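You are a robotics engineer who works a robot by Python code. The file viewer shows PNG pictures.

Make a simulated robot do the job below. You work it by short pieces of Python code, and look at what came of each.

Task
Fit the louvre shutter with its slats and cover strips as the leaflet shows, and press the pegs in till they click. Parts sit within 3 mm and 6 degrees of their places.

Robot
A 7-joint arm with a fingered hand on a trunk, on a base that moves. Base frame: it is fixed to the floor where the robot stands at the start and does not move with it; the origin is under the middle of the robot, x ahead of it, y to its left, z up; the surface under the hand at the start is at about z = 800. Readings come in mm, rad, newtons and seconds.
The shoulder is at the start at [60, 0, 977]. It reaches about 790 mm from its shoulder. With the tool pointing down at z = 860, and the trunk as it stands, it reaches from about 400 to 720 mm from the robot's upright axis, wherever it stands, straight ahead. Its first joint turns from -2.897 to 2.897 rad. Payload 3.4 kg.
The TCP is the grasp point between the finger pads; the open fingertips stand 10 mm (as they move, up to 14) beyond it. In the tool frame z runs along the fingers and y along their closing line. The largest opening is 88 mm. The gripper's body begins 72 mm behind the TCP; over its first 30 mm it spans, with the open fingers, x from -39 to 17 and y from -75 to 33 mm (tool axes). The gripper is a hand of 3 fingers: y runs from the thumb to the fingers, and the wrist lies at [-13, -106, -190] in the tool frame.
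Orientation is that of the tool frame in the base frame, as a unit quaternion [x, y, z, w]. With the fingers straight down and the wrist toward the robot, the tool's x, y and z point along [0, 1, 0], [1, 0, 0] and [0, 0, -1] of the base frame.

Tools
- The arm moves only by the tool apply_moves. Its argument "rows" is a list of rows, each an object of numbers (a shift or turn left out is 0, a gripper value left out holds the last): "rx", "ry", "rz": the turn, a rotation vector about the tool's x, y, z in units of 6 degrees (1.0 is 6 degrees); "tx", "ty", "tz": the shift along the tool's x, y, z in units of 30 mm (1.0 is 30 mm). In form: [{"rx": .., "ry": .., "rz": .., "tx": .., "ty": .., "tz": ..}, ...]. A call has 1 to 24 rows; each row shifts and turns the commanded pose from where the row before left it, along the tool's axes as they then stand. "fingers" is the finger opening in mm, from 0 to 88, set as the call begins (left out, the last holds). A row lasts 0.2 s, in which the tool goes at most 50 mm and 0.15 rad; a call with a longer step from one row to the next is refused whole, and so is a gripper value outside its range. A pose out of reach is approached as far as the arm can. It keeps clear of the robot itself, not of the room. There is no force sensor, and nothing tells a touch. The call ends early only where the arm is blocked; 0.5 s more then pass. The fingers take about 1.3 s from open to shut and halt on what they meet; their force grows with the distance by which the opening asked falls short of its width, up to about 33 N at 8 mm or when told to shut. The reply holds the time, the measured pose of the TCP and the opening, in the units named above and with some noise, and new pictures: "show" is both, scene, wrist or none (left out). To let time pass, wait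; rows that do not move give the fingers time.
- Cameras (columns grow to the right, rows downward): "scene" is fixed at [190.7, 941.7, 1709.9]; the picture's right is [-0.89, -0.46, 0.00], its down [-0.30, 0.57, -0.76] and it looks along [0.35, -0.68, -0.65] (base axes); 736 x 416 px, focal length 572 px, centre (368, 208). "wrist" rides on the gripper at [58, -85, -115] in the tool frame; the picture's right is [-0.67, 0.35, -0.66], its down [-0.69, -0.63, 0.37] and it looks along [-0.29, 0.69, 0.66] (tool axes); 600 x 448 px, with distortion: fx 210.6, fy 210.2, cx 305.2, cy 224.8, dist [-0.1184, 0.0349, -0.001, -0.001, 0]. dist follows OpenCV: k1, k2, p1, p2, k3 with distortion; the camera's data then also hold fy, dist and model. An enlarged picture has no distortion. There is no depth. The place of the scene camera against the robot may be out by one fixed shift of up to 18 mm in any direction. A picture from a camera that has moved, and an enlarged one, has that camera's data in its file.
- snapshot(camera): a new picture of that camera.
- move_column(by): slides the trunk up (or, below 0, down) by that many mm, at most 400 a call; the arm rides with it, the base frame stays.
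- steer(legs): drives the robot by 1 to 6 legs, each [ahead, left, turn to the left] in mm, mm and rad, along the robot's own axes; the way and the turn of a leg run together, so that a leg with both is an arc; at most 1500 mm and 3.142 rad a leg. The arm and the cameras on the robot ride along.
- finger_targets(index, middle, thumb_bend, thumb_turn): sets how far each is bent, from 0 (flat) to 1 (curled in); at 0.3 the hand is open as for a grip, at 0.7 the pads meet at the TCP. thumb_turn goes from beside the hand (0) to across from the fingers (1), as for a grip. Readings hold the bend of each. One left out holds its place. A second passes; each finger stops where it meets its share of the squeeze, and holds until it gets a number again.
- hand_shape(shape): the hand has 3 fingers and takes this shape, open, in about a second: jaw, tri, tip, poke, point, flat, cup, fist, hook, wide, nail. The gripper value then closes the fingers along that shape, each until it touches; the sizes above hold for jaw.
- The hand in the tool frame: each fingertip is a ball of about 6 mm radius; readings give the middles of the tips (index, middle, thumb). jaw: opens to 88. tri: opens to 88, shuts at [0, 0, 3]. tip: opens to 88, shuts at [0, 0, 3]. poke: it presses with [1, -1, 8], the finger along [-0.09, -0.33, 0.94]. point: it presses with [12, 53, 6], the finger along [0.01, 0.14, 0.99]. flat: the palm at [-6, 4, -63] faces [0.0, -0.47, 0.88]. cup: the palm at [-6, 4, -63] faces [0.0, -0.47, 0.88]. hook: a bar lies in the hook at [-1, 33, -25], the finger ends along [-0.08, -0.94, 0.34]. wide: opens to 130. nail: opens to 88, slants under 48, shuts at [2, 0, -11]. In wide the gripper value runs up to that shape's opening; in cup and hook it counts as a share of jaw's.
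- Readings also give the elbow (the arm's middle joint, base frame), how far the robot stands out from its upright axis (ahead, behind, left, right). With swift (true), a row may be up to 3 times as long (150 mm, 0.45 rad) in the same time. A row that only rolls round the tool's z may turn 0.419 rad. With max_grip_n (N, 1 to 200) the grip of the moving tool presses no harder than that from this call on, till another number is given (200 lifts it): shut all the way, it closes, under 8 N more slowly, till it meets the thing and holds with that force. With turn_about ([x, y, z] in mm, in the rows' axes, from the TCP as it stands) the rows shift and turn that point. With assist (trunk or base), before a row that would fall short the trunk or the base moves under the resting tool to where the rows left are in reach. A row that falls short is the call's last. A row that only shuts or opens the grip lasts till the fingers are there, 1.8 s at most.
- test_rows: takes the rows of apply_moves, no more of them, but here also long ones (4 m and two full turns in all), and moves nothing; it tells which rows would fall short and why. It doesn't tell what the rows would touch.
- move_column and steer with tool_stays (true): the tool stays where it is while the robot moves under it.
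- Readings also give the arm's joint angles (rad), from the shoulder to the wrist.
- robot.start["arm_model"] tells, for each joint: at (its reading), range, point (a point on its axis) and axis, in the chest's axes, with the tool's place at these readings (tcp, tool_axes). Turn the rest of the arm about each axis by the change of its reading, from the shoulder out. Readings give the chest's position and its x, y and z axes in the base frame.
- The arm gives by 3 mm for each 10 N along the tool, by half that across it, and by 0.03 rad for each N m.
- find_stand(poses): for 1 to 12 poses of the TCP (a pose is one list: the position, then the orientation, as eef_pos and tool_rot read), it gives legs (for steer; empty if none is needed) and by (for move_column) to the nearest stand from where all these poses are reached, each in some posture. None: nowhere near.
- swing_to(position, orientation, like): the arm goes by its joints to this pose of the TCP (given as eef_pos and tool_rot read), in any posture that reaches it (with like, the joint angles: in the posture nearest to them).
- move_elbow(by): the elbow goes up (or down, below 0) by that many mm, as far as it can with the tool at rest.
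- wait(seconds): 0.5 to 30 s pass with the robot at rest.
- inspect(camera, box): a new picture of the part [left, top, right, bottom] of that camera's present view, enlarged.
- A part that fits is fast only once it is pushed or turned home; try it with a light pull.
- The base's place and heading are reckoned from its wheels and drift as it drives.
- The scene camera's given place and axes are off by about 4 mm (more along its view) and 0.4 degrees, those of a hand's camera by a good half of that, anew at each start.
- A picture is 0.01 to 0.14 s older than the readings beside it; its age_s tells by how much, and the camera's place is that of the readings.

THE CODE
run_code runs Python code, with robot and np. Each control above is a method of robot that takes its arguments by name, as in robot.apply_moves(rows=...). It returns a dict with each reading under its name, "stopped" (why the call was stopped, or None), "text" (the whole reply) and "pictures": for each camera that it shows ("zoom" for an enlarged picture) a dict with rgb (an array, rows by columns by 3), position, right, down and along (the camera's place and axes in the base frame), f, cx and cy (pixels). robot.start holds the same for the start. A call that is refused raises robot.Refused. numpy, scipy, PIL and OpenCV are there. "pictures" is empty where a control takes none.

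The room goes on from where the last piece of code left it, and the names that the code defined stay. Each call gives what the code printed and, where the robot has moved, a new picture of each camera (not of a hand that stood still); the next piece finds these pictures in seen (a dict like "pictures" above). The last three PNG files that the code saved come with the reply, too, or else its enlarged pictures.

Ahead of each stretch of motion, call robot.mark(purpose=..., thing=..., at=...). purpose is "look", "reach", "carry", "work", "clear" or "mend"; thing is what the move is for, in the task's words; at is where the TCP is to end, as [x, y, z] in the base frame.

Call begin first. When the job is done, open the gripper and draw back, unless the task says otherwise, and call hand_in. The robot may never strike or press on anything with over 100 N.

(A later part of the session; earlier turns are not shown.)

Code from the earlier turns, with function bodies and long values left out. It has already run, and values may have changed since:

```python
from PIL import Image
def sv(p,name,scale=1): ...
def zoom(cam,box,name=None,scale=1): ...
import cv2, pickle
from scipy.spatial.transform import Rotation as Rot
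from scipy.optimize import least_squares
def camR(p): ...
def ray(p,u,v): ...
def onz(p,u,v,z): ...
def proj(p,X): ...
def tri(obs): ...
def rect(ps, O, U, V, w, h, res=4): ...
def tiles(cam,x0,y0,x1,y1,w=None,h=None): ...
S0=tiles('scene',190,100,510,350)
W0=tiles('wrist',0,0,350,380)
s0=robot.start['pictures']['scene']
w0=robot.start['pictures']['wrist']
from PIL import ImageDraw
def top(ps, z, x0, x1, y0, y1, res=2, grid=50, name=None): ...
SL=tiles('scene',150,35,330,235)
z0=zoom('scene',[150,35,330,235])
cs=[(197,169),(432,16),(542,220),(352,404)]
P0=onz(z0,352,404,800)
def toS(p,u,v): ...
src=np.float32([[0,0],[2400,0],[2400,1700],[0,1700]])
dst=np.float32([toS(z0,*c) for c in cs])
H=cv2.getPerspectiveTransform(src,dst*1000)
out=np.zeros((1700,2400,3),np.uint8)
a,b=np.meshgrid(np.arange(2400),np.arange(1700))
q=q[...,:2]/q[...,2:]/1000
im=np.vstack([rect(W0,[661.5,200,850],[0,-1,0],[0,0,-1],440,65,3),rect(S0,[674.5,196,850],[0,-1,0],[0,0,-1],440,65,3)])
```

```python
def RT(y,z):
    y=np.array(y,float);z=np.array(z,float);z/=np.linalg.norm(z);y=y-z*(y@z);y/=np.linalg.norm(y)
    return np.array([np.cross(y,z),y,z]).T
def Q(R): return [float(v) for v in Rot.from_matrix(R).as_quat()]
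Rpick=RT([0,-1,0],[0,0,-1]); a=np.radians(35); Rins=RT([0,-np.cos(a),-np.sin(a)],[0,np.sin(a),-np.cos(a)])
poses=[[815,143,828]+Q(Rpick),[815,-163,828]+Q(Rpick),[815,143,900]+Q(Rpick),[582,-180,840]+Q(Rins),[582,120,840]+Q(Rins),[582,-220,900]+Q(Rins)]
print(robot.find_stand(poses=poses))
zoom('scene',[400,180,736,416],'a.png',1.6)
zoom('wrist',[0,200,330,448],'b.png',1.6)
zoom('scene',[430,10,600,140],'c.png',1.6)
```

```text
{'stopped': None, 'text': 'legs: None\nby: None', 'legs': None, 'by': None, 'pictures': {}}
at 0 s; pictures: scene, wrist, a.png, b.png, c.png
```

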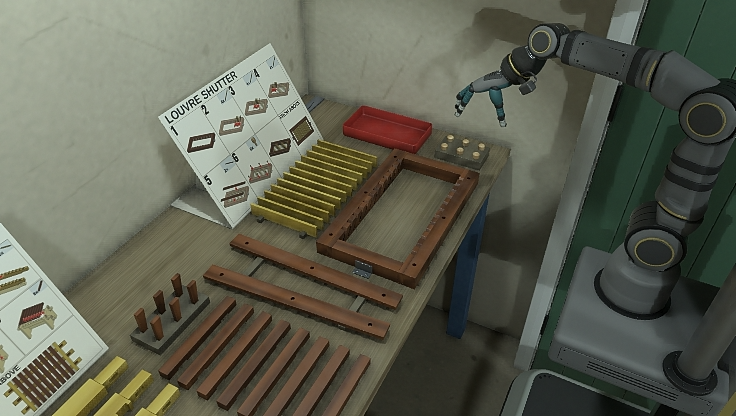

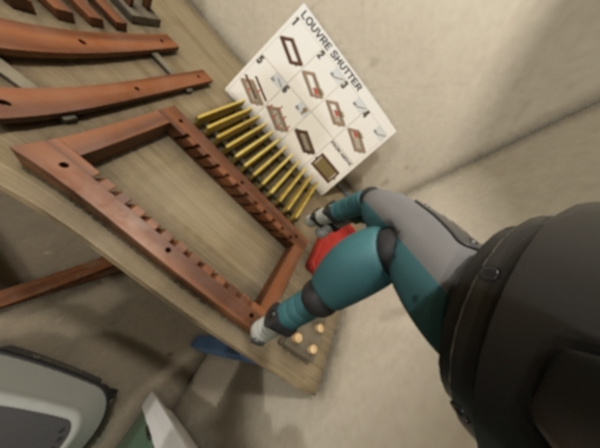

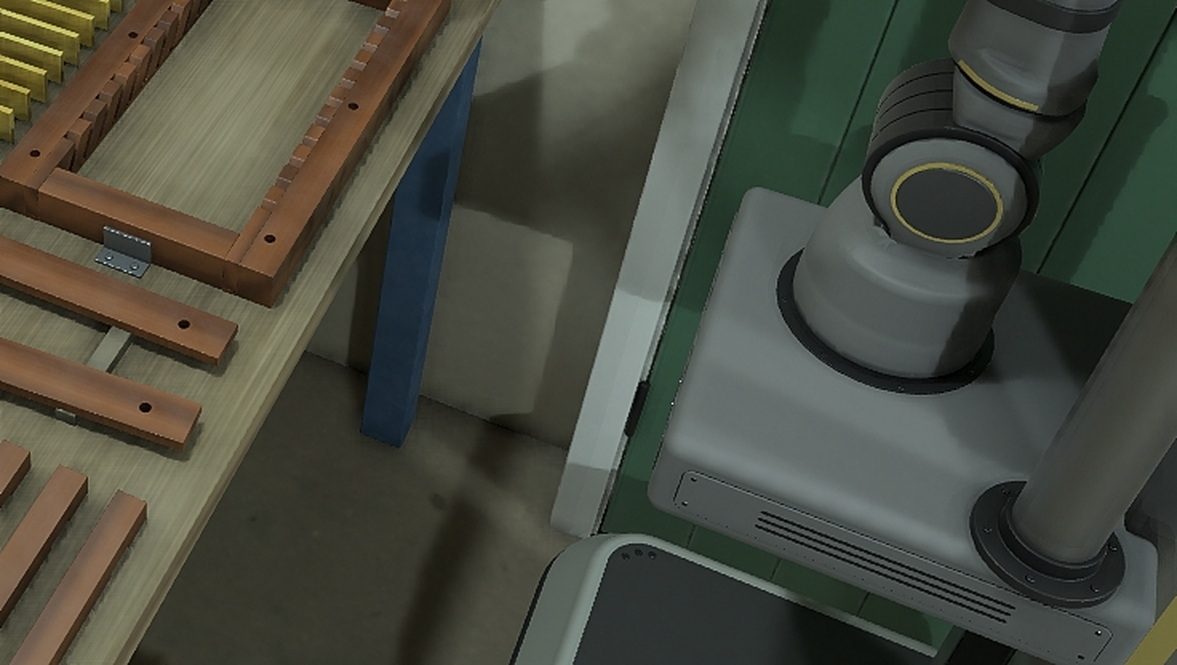

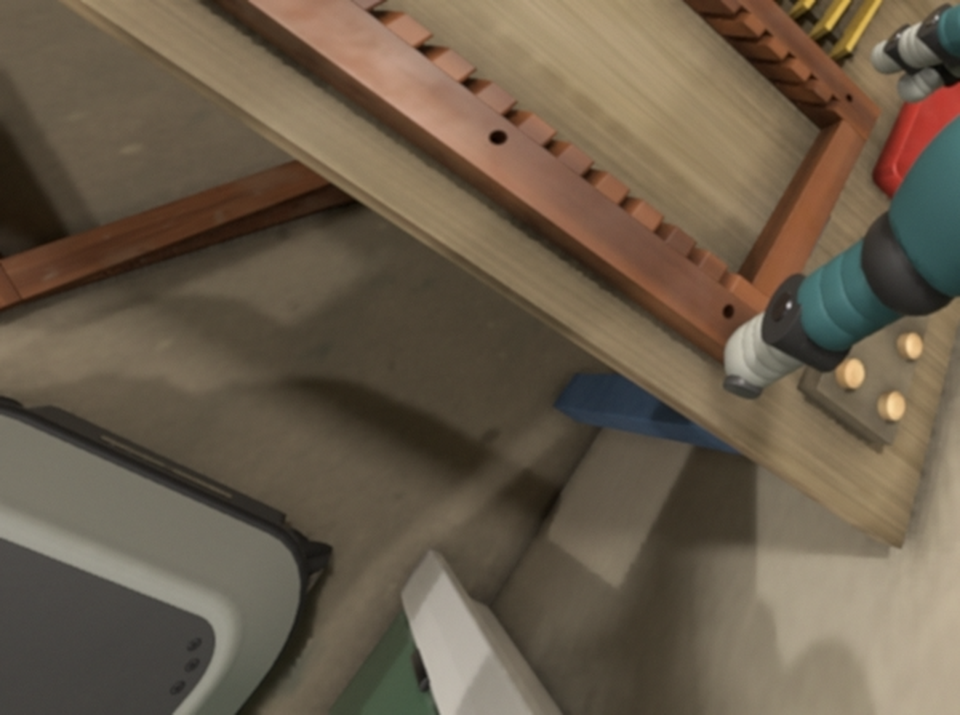

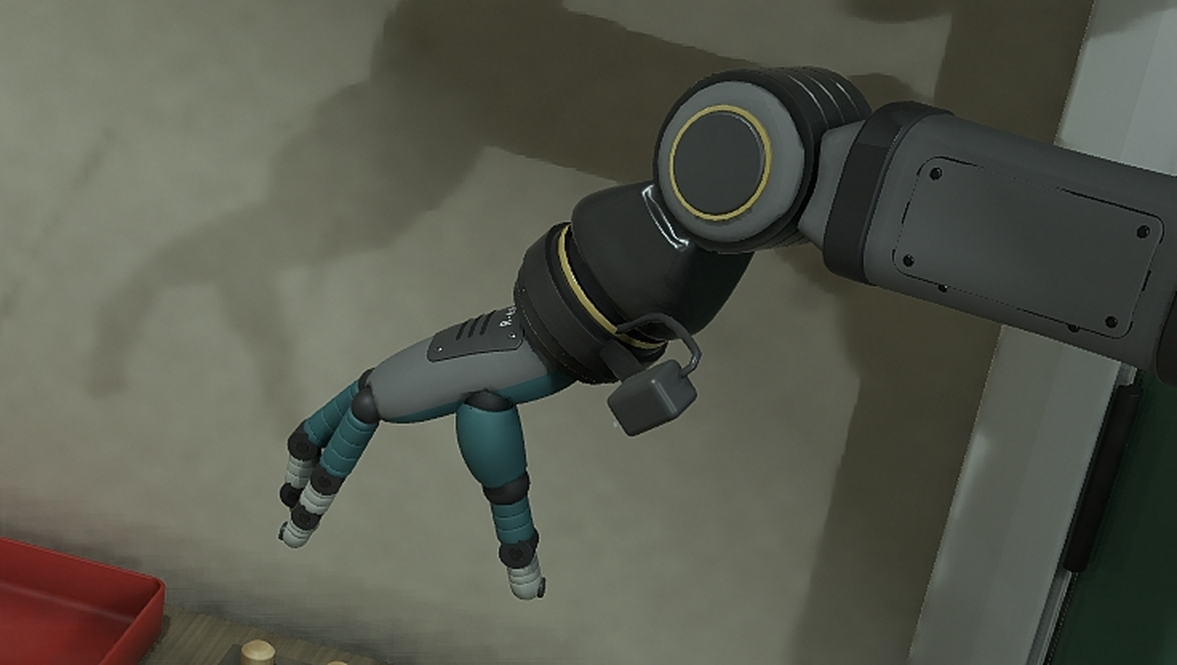

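```python
for ps in ([poses[0]],[poses[1]],poses[:2],poses[3:5],[poses[0],poses[3]],[poses[1],poses[3]],[poses[0],poses[4]]):
    r=robot.find_stand(poses=ps); print([p[:3] for p in ps],r['legs'],r['by'])
for z in (0,40,150,300):
    print('bar',z,[onz(w0,u,v,z) for u,v in [(0,290),(100,259),(120,270),(0,307)]])
print('leg',onz(w0,192,341,0),onz(s0,447,334,0),onz(s0,462,338,0))
for z in (700,740,780): print('trunk',z,[onz(s0,u,v,z) for u,v in [(583,245),(556,338),(720,375)]], onz(s0,633,293,z))
print('table edge',[onz(w0,u,v,800) for u,v in [(0,190),(150,291),(316,393)]],[onz(s0,u,v,800) for u,v in [(512,146),(360,415)]])
print('base front',[ (z,onz(w0,110,400,z),onz(s0,520,375,z)) for z in (150,200,250,300)])
```

```text
[[815, 143, 828]] None None
[[815, -163, 828]] None None
[[815, 143, 828], [815, -163, 828]] None None
[[582, -180, 840], [582, 120, 840]] [[150.0, -75.0, 0.0]] 0.0
[[815, 143, 828], [582, -180, 840]] None None
[[815, -163, 828], [582, -180, 840]] None None
[[815, 143, 828], [582, 120, 840]] None None
bar 0 [array([327.87, 298.8 ,   0.  ]), array([540.76, 207.78,   0.  ]), array([551.76, 120.3 ,   0.  ]), array([294.83, 253.5 ,   0.  ])]
bar 40 [array([329.22, 287.17,  40.  ]), array([534.9 , 199.23,  40.  ]), array([545.53, 114.72,  40.  ]), array([297.3 , 243.41,  40.  ])]
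bar 150 [array([332.94, 255.18, 150.  ]), array([518.77, 175.73, 150.  ]), array([528.38,  99.37, 150.  ]), array([304.1 , 215.65, 150.  ])]
bar 300 [array([338.02, 211.57, 300.  ]), array([496.79, 143.69, 300.  ]), array([504.99,  78.45, 300.  ]), array([313.38, 177.79, 300.  ])]
leg [ 483.47 -334.83    0.  ] [ 530.91 -345.19    0.  ] [ 475.8  -353.59    0.  ]
trunk 700 [array([ 186.78, -236.28,  700.  ]), array([179.37,  83.58, 700.  ]), array([-138.12,   22.24,  700.  ])] [  50.78 -126.48  700.  ]
trunk 740 [array([ 186.93, -189.63,  740.  ]), array([179.82, 117.57, 740.  ]), array([-125.09,   58.66,  740.  ])] [ 56.32 -84.17 740.  ]
trunk 780 [array([ 187.09, -142.97,  780.  ]), array([180.27, 151.56, 780.  ]), array([-112.07,   95.08,  780.  ])] [ 61.86 -41.86 780.  ]
table edge [array([428.7 , 162.03, 800.  ]), array([428.13, -41.52, 800.  ]), array([ 437.64, -415.16,  800.  ])] [array([ 447.22, -436.2 ,  800.  ]), array([442.17, 486.29, 800.  ])]
base front [(150, array([ 216.39, -189.74,  150.  ]), array([ 239.92, -189.91,  150.  ])), (200, array([ 223.74, -182.68,  200.  ]), array([ 238.34, -153.64,  200.  ])), (250, array([ 231.09, -175.62,  250.  ]), array([ 236.76, -117.37,  250.  ])), (300, array([ 238.44, -168.56,  300.  ]), array([235.18, -81.1 , 300.  ]))]
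at 0 s; pictures: scene, wrist
```

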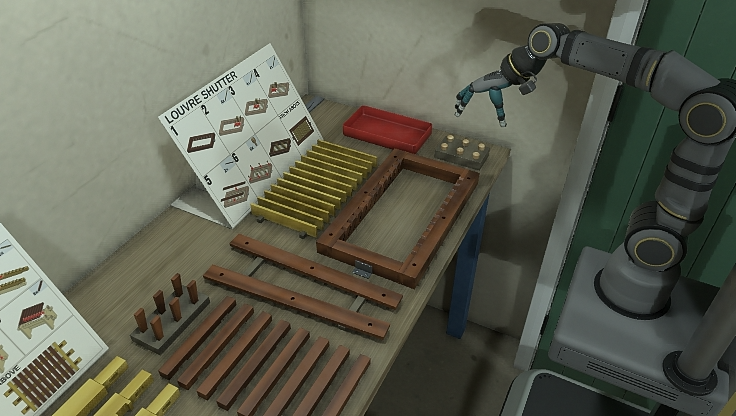

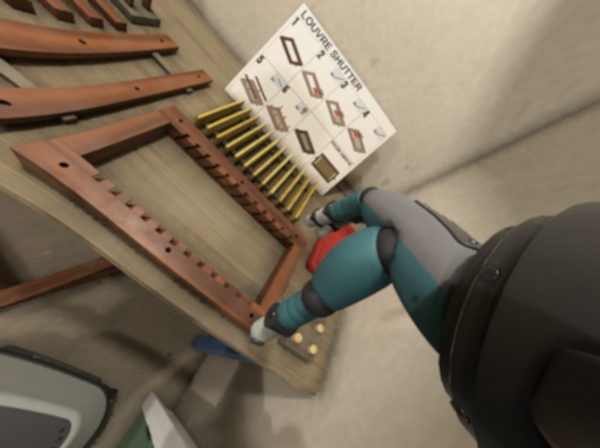

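```python
zoom('wrist',[0,200,150,350],'a.png',1.8)
top([w0],10,100,900,-450,600,1.0,100,'b.png')
AM=robot.start['arm_model']
q0=np.array(AM['at']);PT=np.array(AM['point']);AX=np.array(AM['axis']);AX/=np.linalg.norm(AX,axis=1)[:,None];RG=np.array(AM['range'])
T0=np.array(AM['tcp']);R0=np.array(AM['tool_axes']).T
def fk(q,pts=False):
    R=np.eye(3);t=np.zeros(3);P=[]
    for i in range(7):
        P.append(R@PT[i]+t)
        Ri=Rot.from_rotvec(AX[i]*(q[i]-q0[i])).as_matrix()
        t=R@(PT[i]-Ri@PT[i])+t;R=R@Ri
    return (R@T0+t,R@R0,np.array(P)) if pts else (R@T0+t,R@R0)
def ik(p,R,qs,w=0.5):
    def f(q):
        a,b=fk(q);return np.r_[a-p,200*Rot.from_matrix(b@R.T).as_rotvec(),w*(q-qs)]
    s=least_squares(f,np.clip(qs,RG[:,0]+.03,RG[:,1]-.03),bounds=(RG[:,0]+.02,RG[:,1]-.02));return s.x,np.linalg.norm(s.fun[:6])
for bx in (150,200,230):
  for p,R in [([815,143,828],Rpick),([815,-20,828],Rpick),([815,-163,828],Rpick),([582,-180,840],Rins),([582,120,840],Rins)]:
    q,e=ik(np.array(p)-[bx,0,977],R,q0); print(bx,p,q,round(e,1))
for x in (560,580,600,620,640,660):
    r=robot.find_stand(poses=[[x,-100,828]+Q(Rpick)]);print(x,r['legs'],r['by'])
```

```text
150 [815, 143, 828] [-0.49  1.41 -0.75  0.24  0.13  1.59  1.86] 46.4
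150 [815, -20, 828] [-0.22  1.4  -0.64  0.24 -0.01  1.54  1.66] 16.4
150 [815, -163, 828] [ 0.01  1.41 -0.73  0.24  0.08  1.41  1.45] 14.1
150 [582, -180, 840] [-0.02  0.49 -0.64  1.76  0.31  0.99  0.83] 0.0
150 [582, 120, 840] [-0.65  0.3  -0.42  1.95  0.11  0.93  1.74] 0.0
200 [815, 143, 828] [-0.51  1.39 -0.58  0.24 -0.03  1.72  1.89] 15.4
200 [815, -20, 828] [-0.46  1.15 -0.74  0.84  0.02  1.34  1.64] 0.0
200 [815, -163, 828] [-0.22  1.14 -0.77  0.88  0.05  1.17  1.42] 0.0
200 [582, -180, 840] [-0.02  0.33 -0.68  1.96  0.23  0.91  0.81] 0.0
200 [582, 120, 840] [-0.5   0.12 -0.2   2.16 -0.01  0.88  1.88] 0.0
230 [815, 143, 828] [-0.62  1.29 -0.66  0.49  0.02  1.67  1.9 ] 0.0
230 [815, -20, 828] [-0.6   1.03 -0.81  1.12  0.03  1.22  1.64] 0.0
230 [815, -163, 828] [-0.35  1.03 -0.85  1.16  0.07  1.04  1.4 ] 0.0
230 [582, -180, 840] [ 0.    0.23 -0.67  2.07  0.15  0.87  0.81] 0.0
230 [582, 120, 840] [-0.38  0.02 -0.04  2.27 -0.04  0.86  1.94] 0.0
560 [[75.0, -75.0, 0.0]] 0.0
580 [[75.0, -75.0, 0.0]] 0.0
600 [[75.0, -75.0, 0.0]] 0.0
620 [[150.0, -75.0, 0.0]] 0.0
640 [[150.0, -75.0, 0.0]] 0.0
660 [[150.0, -75.0, 0.0]] 0.0
at 0 s; pictures: scene, wrist, a.png, b.png
```

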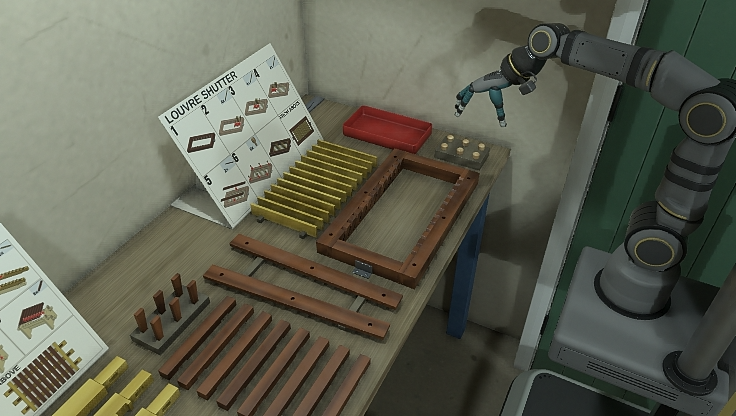

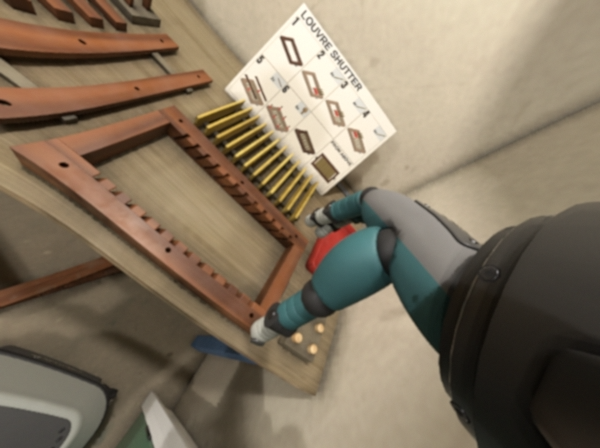

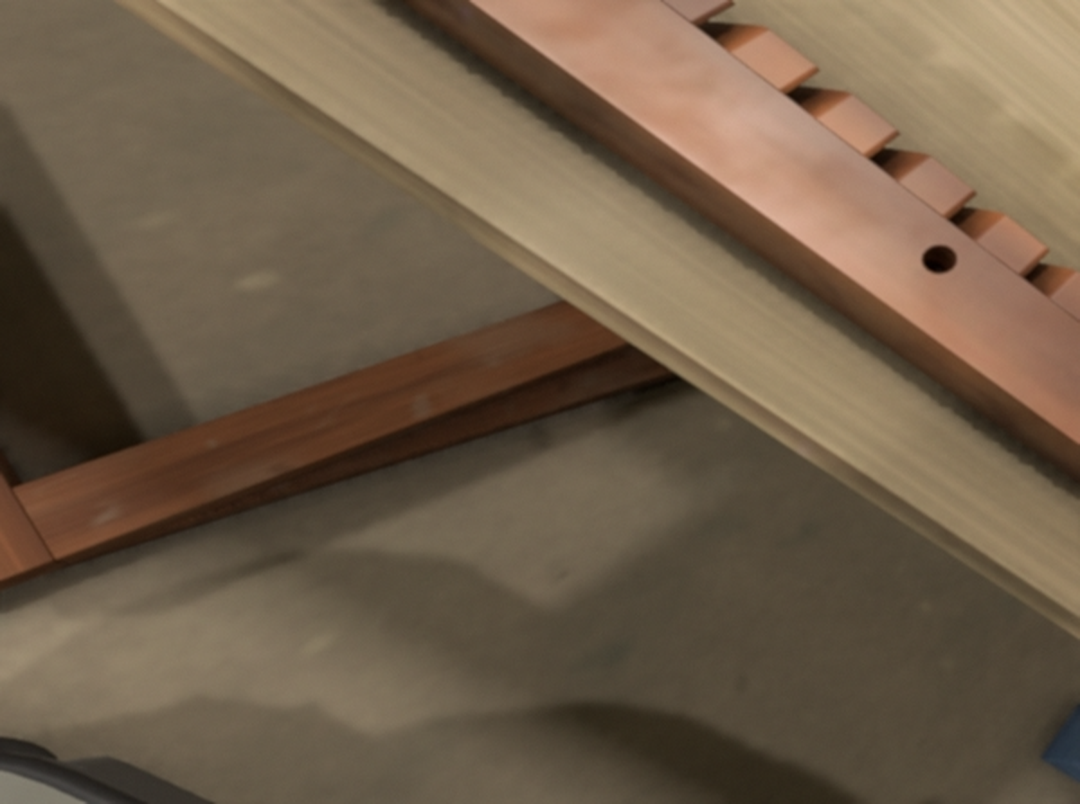

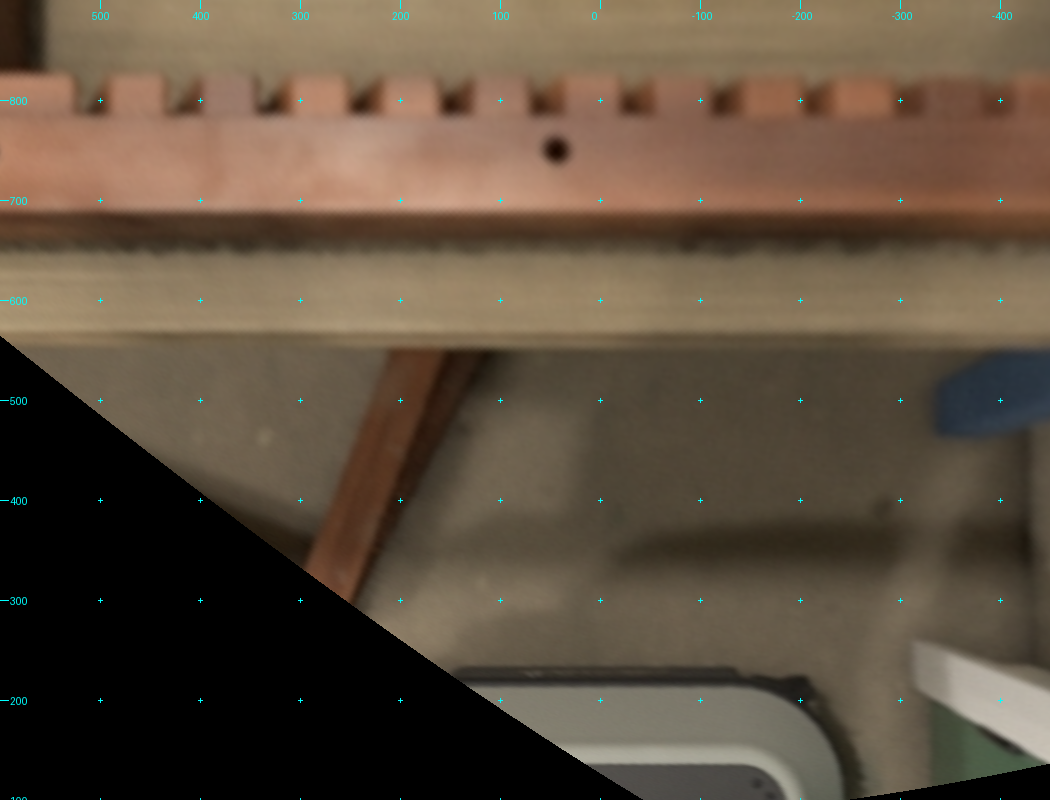

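```python
def Ry(b): return Rot.from_euler('y',-b,degrees=True).as_matrix()
RpA=RT([0,1,0],[0,0,-1])
for nm,Rb in (('B',Rpick),('A',RpA)):
  for b in (0,15,30,45):
    for y in (-163,0,143):
        r=robot.find_stand(poses=[[815,y,828]+Q(Ry(b)@Rb)]);print(nm,b,y,r['legs'],r['by'])
Rd=RT([1,0,0],[0,0,-1])
for p in ([660,235,830],[655,322,830],[490,-335,830],[800,0,830],[850,0,830],[900,-100,830],[700,600,830]):
    r=robot.find_stand(poses=[p+Q(Rd)]);print(p,r['legs'],r['by'])
```

```text
B 0 -163 None None
B 0 0 None None
B 0 143 None None
B 15 -163 [[150.0, -75.0, 0.0]] 0.0
B 15 0 None None
B 15 143 None None
B 30 -163 [[150.0, -75.0, 0.0]] 0.0
B 30 0 [[150.0, 0.0, 0.0], [0.0, 0.0, -0.262]] 0.0
B 30 143 None None
B 45 -163 [[150.0, -75.0, 0.0]] 0.0
B 45 0 [[150.0, 0.0, 0.0], [0.0, 0.0, -0.262]] 0.0
B 45 143 [[150.0, 0.0, 0.0], [0.0, 0.0, -0.262]] 0.0
A 0 -163 None None
A 0 0 None None
A 0 143 None None
A 15 -163 None None
A 15 0 None None
A 15 143 None None
A 30 -163 None None
A 30 0 [[150.0, -75.0, 0.0]] 0.0
A 30 143 [[150.0, -75.0, 0.0]] 0.0
A 45 -163 [[150.0, -75.0, 0.0]] 0.0
A 45 0 [[150.0, -75.0, 0.0]] 0.0
A 45 143 [[150.0, -75.0, 0.0]] 0.0
[660, 235, 830] [[150.0, -75.0, 0.0]] 0.0
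[655, 322, 830] [[150.0, 0.0, 0.0], [0.0, 0.0, -0.262]] 0.0
[490, -335, 830] [[0.0, -75.0, 0.0]] 0.0
[800, 0, 830] [[150.0, -75.0, 0.0]] 0.0
[850, 0, 830] [[150.0, -75.0, 0.0]] 0.0
[900, -100, 830] None None
[700, 600, 830] [[75.0, 675.0, 0.0], [0.0, 0.0, -0.524]] 0.0
at 0 s; pictures: scene, wrist
```

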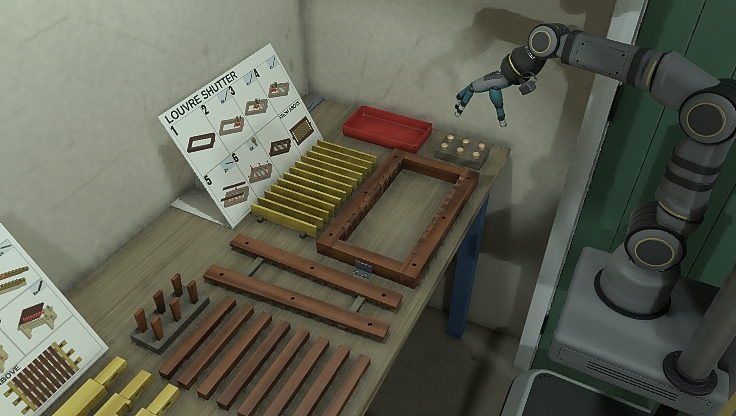

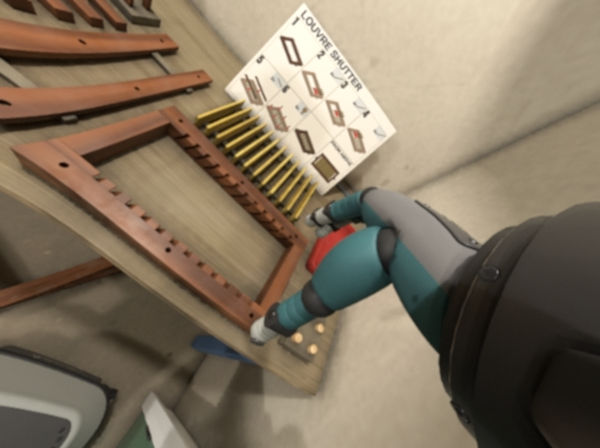

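```python
from scipy.spatial.transform import Slerp
LOG=[]
class St: pass
G=St(); G.r=robot.start
def pose(r=None):
    r=r or G.r
    return np.array(r['eef_pos'],float),Rot.from_quat(r['tool_rot']).as_matrix()
G.cp,G.cR=pose()
def mkpath(p0,R0,wps,v=42,w=0.13,blend=25,vend=None,ramp=2.0):
    # wps: list of (p,R[,speed]); corners are rounded; returns list of poses, one per row
    P=[np.array(p0,float)]+[np.array(x[0],float) for x in wps]; Rs=[R0]+[x[1] for x in wps]
    V=[x[2] if len(x)>2 else v for x in wps]
    n=len(wps); sl=Slerp(np.arange(n+1),Rot.from_matrix(np.array(Rs)))
    L=[max(np.linalg.norm(P[i+1]-P[i]),1e-6) for i in range(n)]
    def lin(t):
        i=min(int(t),n-1); return P[i]+(P[i+1]-P[i])*(t-i)
    ts=np.linspace(0,n,200*n+1); D=np.array([lin(t) for t in ts]); RR=sl(ts)
    rv=RR.as_quat().copy()
    for i in range(1,len(rv)):
        if rv[i]@rv[i-1]<0: rv[i]*=-1
    bl=blend if hasattr(blend,'__len__') else [blend]*(n-1)
    for k in range(1,n):
        a=min(bl[k-1]/L[k-1],0.5); b=min(bl[k-1]/L[k],0.5)
        i0=int(round((k-a)*200)); i1=int(round((k+b)*200)); ic=200*k
        if i0>=ic or i1<=ic: continue
        s=np.r_[np.linspace(0,.5,ic-i0+1)[:-1],np.linspace(.5,1,i1-ic+1)][:,None]
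        D[i0:i1+1]=(1-s)**2*D[i0]+2*s*(1-s)*D[ic]+s*s*D[i1]
        rv[i0:i1+1]=(1-s)**2*rv[i0]+2*s*(1-s)*rv[ic]+s*s*rv[i1]
    RR=Rot.from_quat(rv)
    dp=np.linalg.norm(np.diff(D,axis=0),axis=1); da=(RR[:-1].inv()*RR[1:]).magnitude()
    vv=np.repeat(V,200).astype(float)
    c=np.r_[0,np.cumsum(np.maximum(dp/vv,da/w)+1e-9)]; T=c[-1]
    rp=min(ramp,T); N=max(int(np.ceil(T+rp)),1)
    tt=np.linspace(0,N,N*50+1); sp=np.clip(np.minimum(tt,N-tt)/max(min(rp,N/2),1e-6),0,1); s=np.r_[0,np.cumsum((sp[1:]+sp[:-1])/2)]; s=s/s[-1]*T
    out=[]
    for k in range(1,N+1):
        u=np.interp(s[k*50],c,np.arange(len(c))); i=min(int(u),len(c)-2); f=u-i
        q=rv[i]*(1-f)+rv[i+1]*f
        out.append((D[i]*(1-f)+D[i+1]*f,Rot.from_quat(q).as_matrix()))
    return out
def torows(p,R,path):
    rows=[]
    for p1,R1 in path:
        t=R.T@(p1-p)/30; r=Rot.from_matrix(R.T@R1).as_rotvec()/np.radians(6)
        rows.append(dict(tx=float(t[0]),ty=float(t[1]),tz=float(t[2]),rx=float(r[0]),ry=float(r[1]),rz=float(r[2]))); p,R=p1,R1
    return rows
def rep(r):
    p,R=pose(r)
    print('t',r['t'],'stop',r['stopped'],'pos',p,'err',p-G.cp,'rot err(deg)',np.degrees(Rot.from_matrix(R@G.cR.T).as_rotvec()),'w',r['width'],'q',np.array(r['joint angles']))
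def go(wps,fingers=None,quiet=False,extra={},pad=0,**kw):
    path=mkpath(G.cp,G.cR,wps,**kw); rows=torows(G.cp,G.cR,path)
    rows+= [dict(tx=0.)]*pad; path+= [path[-1]]*pad
    for i in range(0,len(rows),24):
        a=dict(rows=rows[i:i+24],**extra)
        if fingers is not None and i==0: a['fingers']=fingers
        r=robot.apply_moves(**a); G.r=r; G.cp,G.cR=path[min(i+23,len(path)-1)]; LOG.append((G.cp,G.cR,r))
        if r['stopped']: print(r['text']); break
    if not quiet: print(len(rows),'rows',end=' '); rep(r)
    return r
def test(wps,**kw):
    rows=torows(G.cp,G.cR,mkpath(G.cp,G.cR,wps,**kw)); print(len(rows),robot.test_rows(rows=rows[:24])['text'])
def Rz(a): return Rot.from_euler('z',a,degrees=True).as_matrix()
def Rx(a): return Rot.from_euler('x',a,degrees=True).as_matrix()
R1=Rz(15)@Ry(20)@Rpick; p1=np.array([440,50,1030.])
test([(p1,R1)])
robot.mark(purpose='reach',thing='first slat',at=p1.tolist())
r=go([(p1,R1)],fingers=18); print(r['text'])
```

```text
13 every row is in reach
fingertips at the last pose, as now bent (base frame): [[459.0, 3.0, 1029.0], [446.0, -1.0, 1024.0], [428.0, 97.0, 1029.0]]
13 rows t 4.0 stop None pos [ 440.6   48.1 1029.9] err [ 0.6 -1.9 -0.1] rot err(deg) [-0.27 -0.14 -0.11] w 17.9 q [ 0.29 -0.18  0.66  1.93 -0.63  1.17  2.  ]
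t: 4.0
eef_pos: [440.6, 48.1, 1029.9]
tool_rot: [0.976, 0.128, 0.173, -0.02]
width: 17.9
shape: jaw
bend: [0.61, 0.62, 0.62, 1.0]
fingertips: [[5.0, 15.7, 3.7], [-9.3, 14.8, 2.4], [0.2, -16.4, 3.7]]
joint angles: [0.293, -0.18, 0.658, 1.934, -0.628, 1.171, 1.995]
elbow: [48.5, 24.8, 1238.9]
joints allow a turn about the tool's z of: [1.396, -4.887]
trunk travel left (down, up): [-450.0, 140.0]
robot x, y, heading: [-0.3, 1.8, 0.0]
stands out: [460.0, 245.0, 239.0, 236.0]
chest position: [-0.6, 1.1, 977.2]
chest axes: [[1.0, 0.0, 0.0005], [0.0, 1.0, -0.0007], [-0.0005, 0.0007, 1.0]]
at 4 s; pictures: scene, wrist
```

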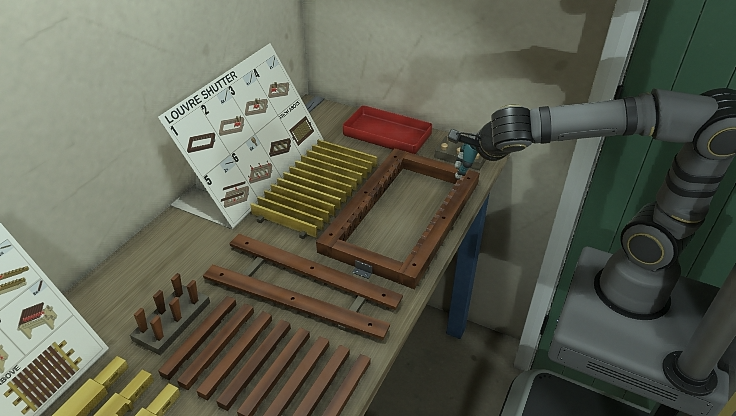

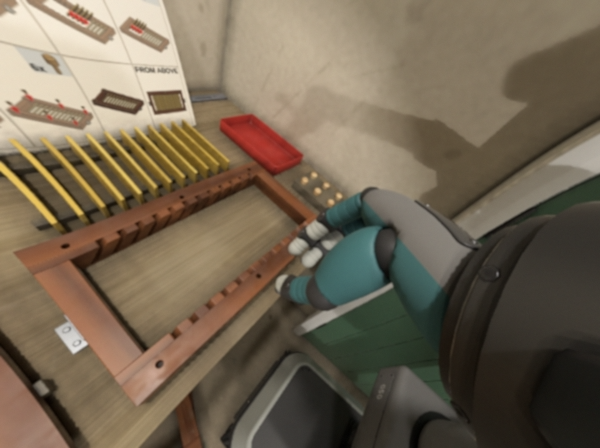

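```python
w1=seen['wrist']; r1=G.r
W1=tiles('wrist',0,100,350,448)
zb=zoom('wrist',[130,320,380,448],'a.png',1.6)
top([w1],10,0,700,-450,600,1.0,100,'b.png')
zoom('wrist',[260,190,400,320],'c.png',1.6)
rr=robot.snapshot(camera='wrist'); print(rr.keys(), rr['text'])
```

```text
dict_keys(['stopped', 'text', 'taken', 'pictures']) taken
at 4 s; pictures: a.png, b.png, c.png
```

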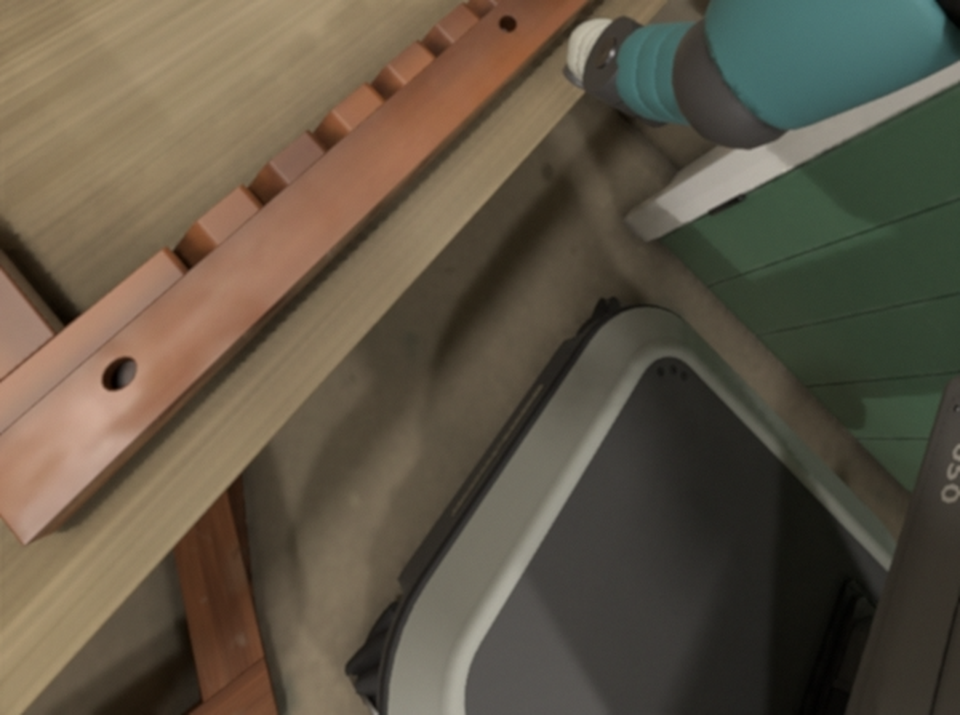

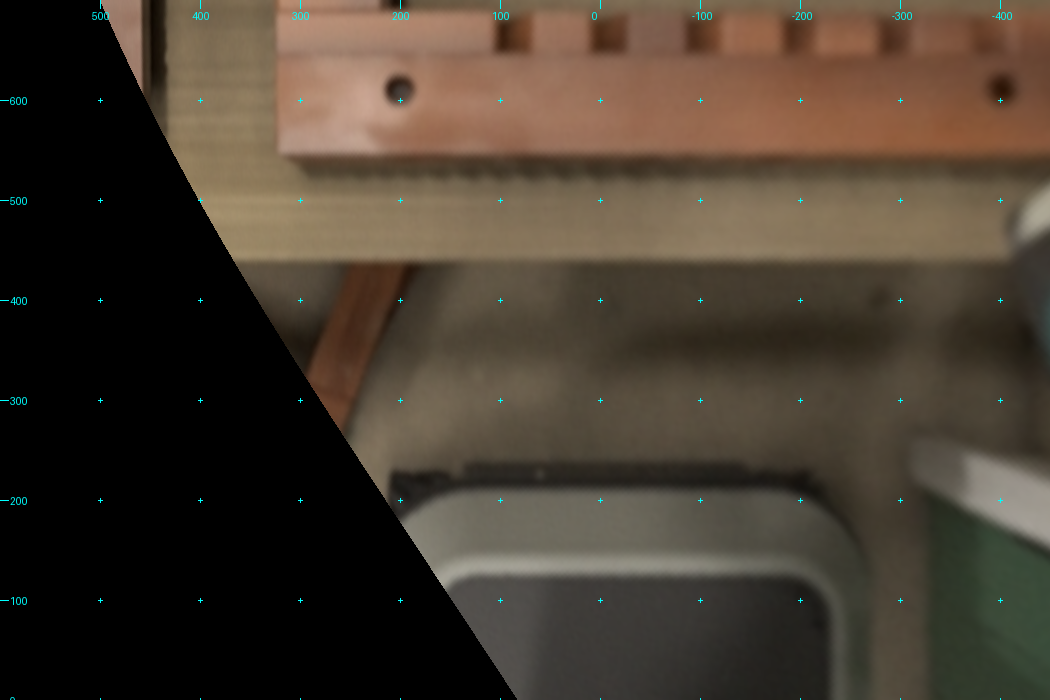

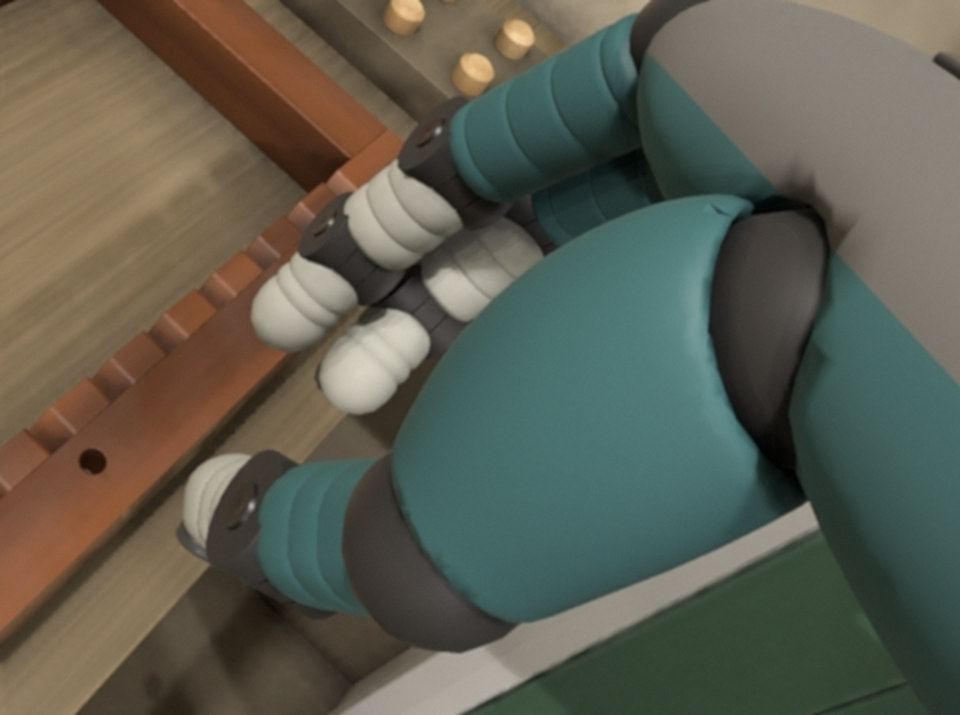

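```python
robot.mark(purpose='reach',thing='first slat',at=[633,-90,1030])
r=robot.steer(legs=[[197,0,-0.262]]); G.r=r; print(r['text'])
```

```text
t: 5.9
eef_pos: [630.8, -90.1, 1029.7]
tool_rot: [0.985, 0.003, 0.175, 0.001]
width: 17.9
shape: jaw
bend: [0.61, 0.62, 0.62, 1.0]
fingertips: [[5.0, 15.7, 3.7], [-9.3, 14.8, 2.4], [0.2, -16.4, 3.7]]
joint angles: [0.293, -0.18, 0.658, 1.936, -0.628, 1.171, 1.995]
elbow: [242.9, -10.8, 1238.9]
trunk travel left (down, up): [-450.0, 140.0]
robot x, y, heading: [189.1, -24.4, -0.253]
stands out: [460.0, 278.0, 263.0, 273.0]
chest position: [192.1, -23.5, 977.6]
chest axes: [[0.9672, -0.2542, 0.0004], [0.2542, 0.9672, -0.0007], [-0.0002, 0.0008, 1.0]]
at 6 s; pictures: scene, wrist
```

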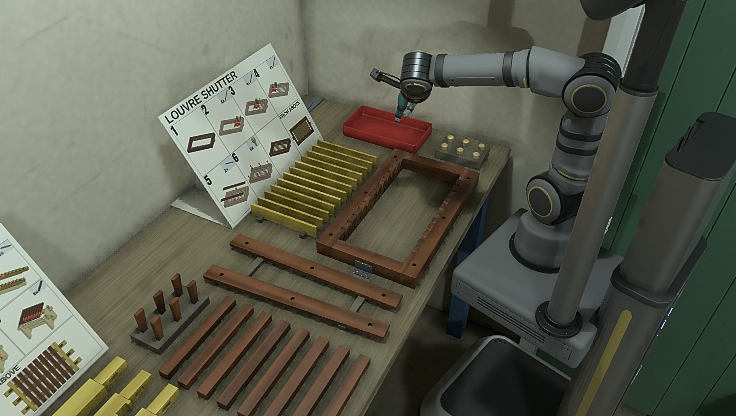

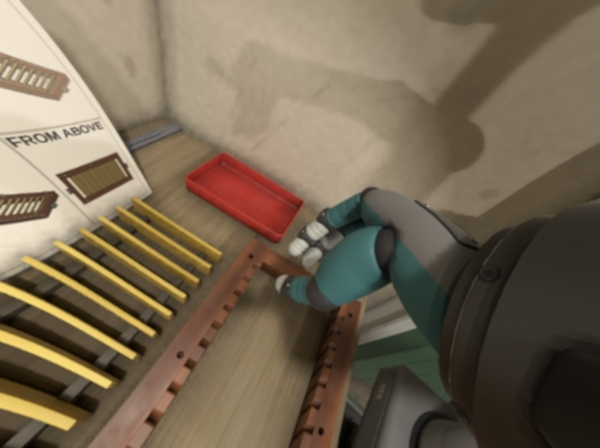

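```python
w2=seen['wrist']; r2=G.r
W2=tiles('wrist',0,150,400,448)
def holefit(ps,c,z,rad=4.0,res=12,span=11,dbg=None):
    c=np.array(c[:2],float)
    if isinstance(ps,dict): ps=[ps]
    best=None
    for p in ps:
        uv=proj(p,[c[0],c[1],z]); h,w=p['rgb'].shape[:2]
        m=min(uv[0],w-uv[0],uv[1],h-uv[1])
        if best is None or m>best[0]: best=(m,p)
    if best[0]<12: return None
    p=best[1]
    im=rect([p],[c[0]-span,c[1]-span,z],[1,0,0],[0,1,0],2*span,2*span,res).astype(float)
    g=im[...,0]
    k=np.zeros((int(rad*res)*2+25,)*2); yy,xx=np.mgrid[:k.shape[0],:k.shape[1]]-k.shape[0]//2; rr=np.hypot(xx,yy)
    k[rr<rad*res]=-1/np.sum(rr<rad*res); ring=(rr>=rad*res)&(rr<rad*res+12); k[ring]=1/ring.sum()
    sc=cv2.filter2D(g,-1,k,borderType=cv2.BORDER_REPLICATE); b=int(rad*res); sc[:b]=0;sc[-b:]=0;sc[:,:b]=0;sc[:,-b:]=0
    iy,ix=np.unravel_index(sc.argmax(),sc.shape); cc=np.array([ix,iy],float); R=rad*res
    gs=cv2.GaussianBlur(g,(0,0),1.5)
    for it in range(3):
        pts=[]
        for t in np.linspace(0,2*np.pi,48,endpoint=False):
            s=np.arange(R-1.3*res,R+1.3*res,.25); d=np.array([np.cos(t),np.sin(t)])
            pr=cv2.remap(gs.astype(np.float32),(cc[0]+s*d[0]).astype(np.float32)[None],(cc[1]+s*d[1]).astype(np.float32)[None],cv2.INTER_LINEAR)[0]
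            gr=np.maximum(np.gradient(pr),0)**3
            if gr.sum()>0: pts.append(cc+d*(gr@s)/gr.sum())
        pts=np.array(pts)
        s=least_squares(lambda x:np.hypot(*(pts-x[:2]).T)-x[2],np.r_[cc,R],loss='soft_l1',f_scale=1.0); cc=s.x[:2];R=s.x[2]
    X=np.array([c[0]-span+cc[0]/res,c[1]-span+cc[1]/res,z])
    if dbg is not None:
        v=im.astype(np.uint8).copy(); cv2.circle(v,(int(cc[0]),int(cc[1])),int(R),(0,255,0),1); dbg.append(v)
    return dict(X=X,r=R/res,rms=np.std(s.fun)/res,p=p,uv=proj(p,X))
H0=np.array([[x,y] for x in (480.5,683.5) for y in (150,-19.3,-188.2)])
HO={}; dbg=[]
for nm,ps,off in (('S0',S0,(12.5,-4)),('W0',W0,(0,0)),('W1',W1,(0,0)),('W2',W2,(0,0))):
    for i,h in enumerate(H0):
        d=[];o=holefit(ps,h+off,834,dbg=d); HO[nm,i]=o
        dbg.append(d[0] if d else np.zeros((264,264,3),np.uint8))
        if o: print(nm,i,o['X'],round(o['r'],2),round(o['rms'],2))
Image.fromarray(np.vstack([np.hstack(dbg[i*6:i*6+6]) for i in range(4)])).resize((1188,792)).save('a.png')
top(W2,834,450,930,-260,100,2.6,50,'b.png')
top(S0,834,660,720,-240,-40,7,10,'c.png')
```

```text
S0 0 [492.85 145.64 834.  ] 4.31 0.06
S0 1 [493.18 -24.09 834.  ] 4.29 0.08
S0 2 [ 493.48 -193.65  834.  ] 4.25 0.11
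S0 3 [696.96 145.82 834.  ] 4.26 0.06
S0 4 [697.19 -24.   834.  ] 4.23 0.09
S0 5 [ 697.46 -193.6   834.  ] 4.21 0.08
W0 0 [480.94 150.92 834.  ] 4.33 0.03
W0 1 [480.78 -18.93 834.  ] 4.31 0.03
W0 2 [ 480.53 -188.63  834.  ] 4.23 0.04
W0 3 [684.52 150.58 834.  ] 4.07 0.08
W0 4 [684.17 -19.19 834.  ] 4.06 0.06
W0 5 [ 683.89 -188.65  834.  ] 4.06 0.06
W1 0 [482.8  153.31 834.  ] 4.43 0.07
W1 1 [482.68 -16.22 834.  ] 4.25 0.19
W1 2 [ 474.89 -191.99  834.  ] 2.98 0.48
W1 3 [686.98 153.16 834.  ] 4.23 0.05
W1 4 [686.54 -16.68 834.  ] 4.14 0.05
W1 5 [ 686.12 -186.13  834.  ] 4.08 0.08
W2 1 [480.42 -16.6  834.  ] 4.29 0.05
W2 2 [ 480.21 -185.58  834.  ] 4.2 0.04
W2 4 [683.45 -17.25 834.  ] 4.25 0.06
W2 5 [ 682.94 -186.39  834.  ] 4.18 0.03
at 6 s; pictures: a.png, b.png, c.png
```

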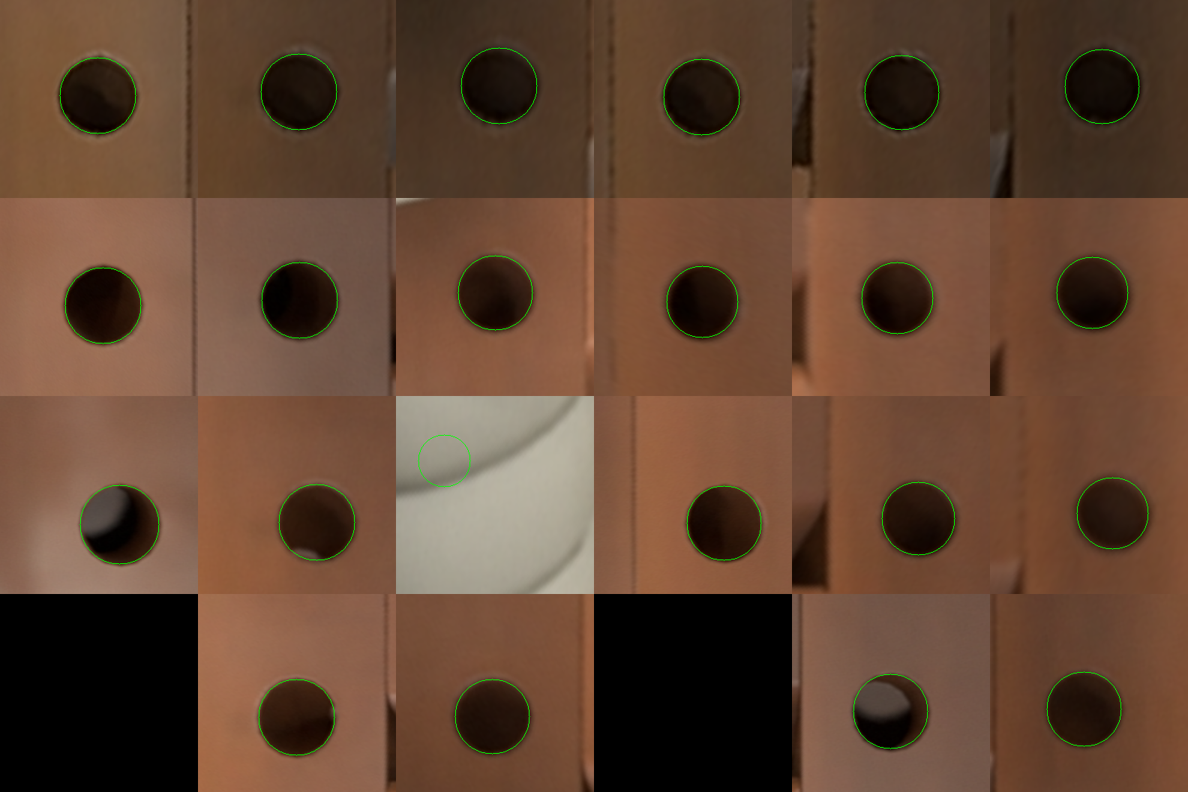

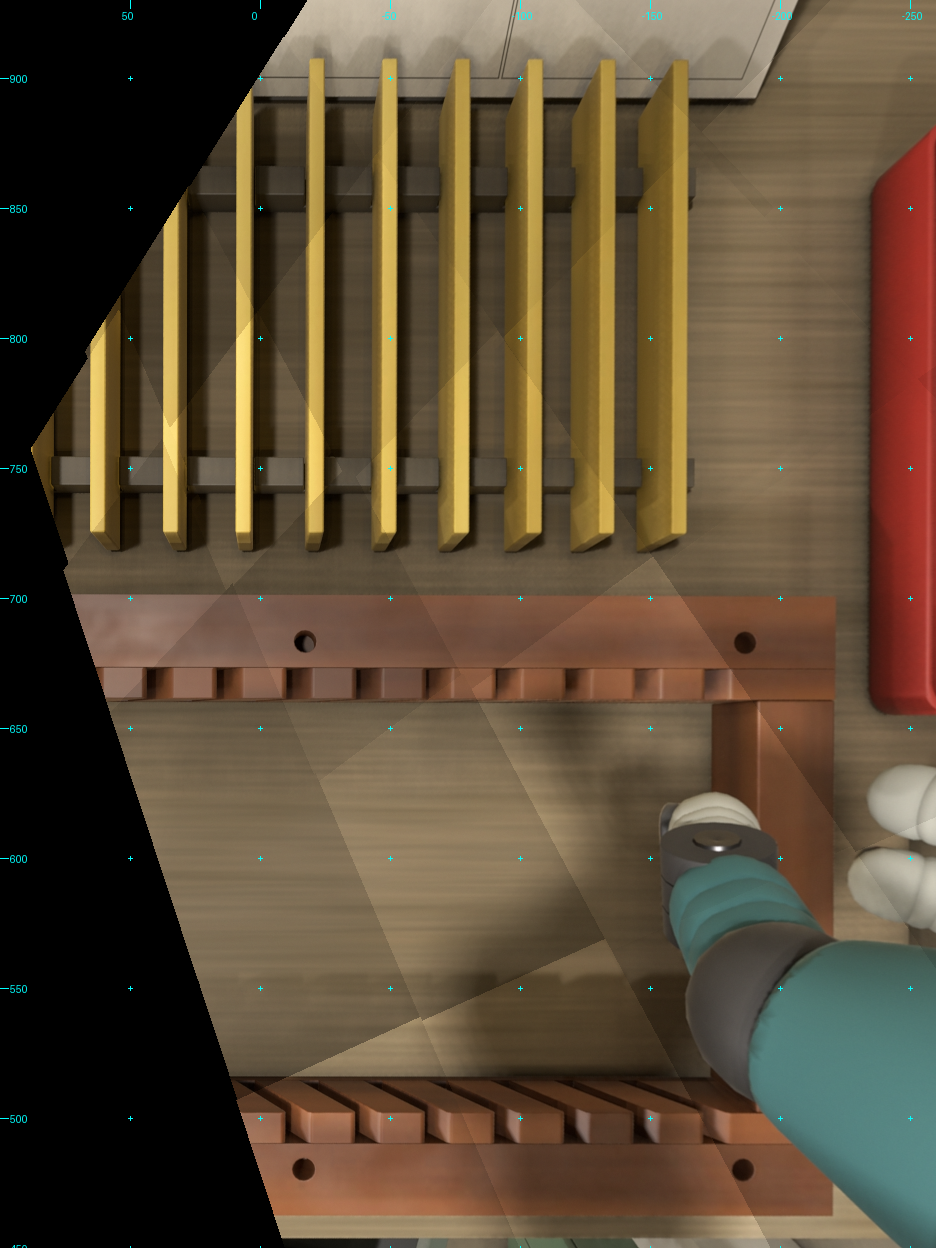

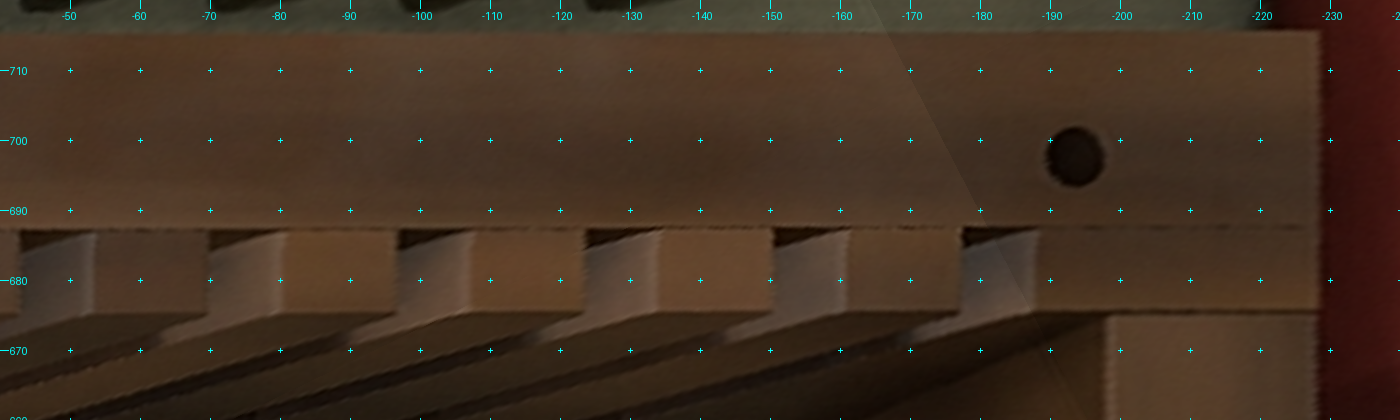

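```python
HM=np.array([[x,y,0.] for x in (-102,102) for y in (170,0,-170)])
def pnp(obs,p,X):
    # correction of a camera so that it sees the model points X (frame axes) ; returns R,t of camera in frame coordinates
    def f(x):
        R=Rot.from_rotvec(x[3:]).as_matrix()@camR(p); o=np.array(p['position'])-FC0+x[:3]
        out=[]
        for (pp,uv),Xi in zip(obs,X):
            c=(Xi-o)@R; out+=[(c[0]/c[2]-(uv[0]-pp['cx'])/pp['f'])*c[2],(c[1]/c[2]-(uv[1]-pp['cy'])/pp['f'])*c[2]]
        return np.array(out)
    s=least_squares(f,np.zeros(6)); return s.x,s.fun
FC0=np.array([582,-18,834.])
for nm in ('S0','W0','W1','W2'):
    ii=[i for i in range(6) if HO[nm,i] and HO[nm,i]['rms']<.3]
    x,res=pnp([(HO[nm,i]['p'],HO[nm,i]['uv']) for i in ii],HO[nm,ii[0]]['p'],HM[ii]); print(nm,x[:3],np.degrees(x[3:]),res)
ims=[rect(W0,[662,20,842],[0,-1,0],[0,0,-1],130,48,9),rect(W2,[502.3,20,842],[0,-1,0],[0,0,-1],130,48,9)]
Image.fromarray(np.vstack(ims)).save('a.png')
ims=[rect(S0,[675.3,15,842],[0,-1,0],[0,0,-1],130,48,9),rect(S0,[739.6,160,842],[0,-1,0],[0,0,-1],130,48,9)]
Image.fromarray(np.vstack(ims)).save('b.png')
```

```text
S0 [-9.89  8.5  -0.14] [-0.07  0.09 -0.13] [-0.   -0.01 -0.    0.02  0.01 -0.01  0.02 -0.01 -0.03  0.02  0.01 -0.01]
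W0 [-1.41  1.21  0.34] [-0.06 -0.09  0.05] [ 0.02 -0.01 -0.01  0.03  0.01 -0.01 -0.01  0.   -0.02 -0.04  0.01  0.03]
W1 [-1.9  -0.65  0.77] [-0.13  0.18  0.04] [-0.01 -0.04  0.02  0.02 -0.01  0.02 -0.01 -0.    0.01  0.  ]
W2 [1.06 0.04 1.18] [-0.15  0.13  0.16] [ 0.02 -0.05  0.03  0.05 -0.04  0.   -0.01  0.  ]
at 6 s; pictures: a.png, b.png
```

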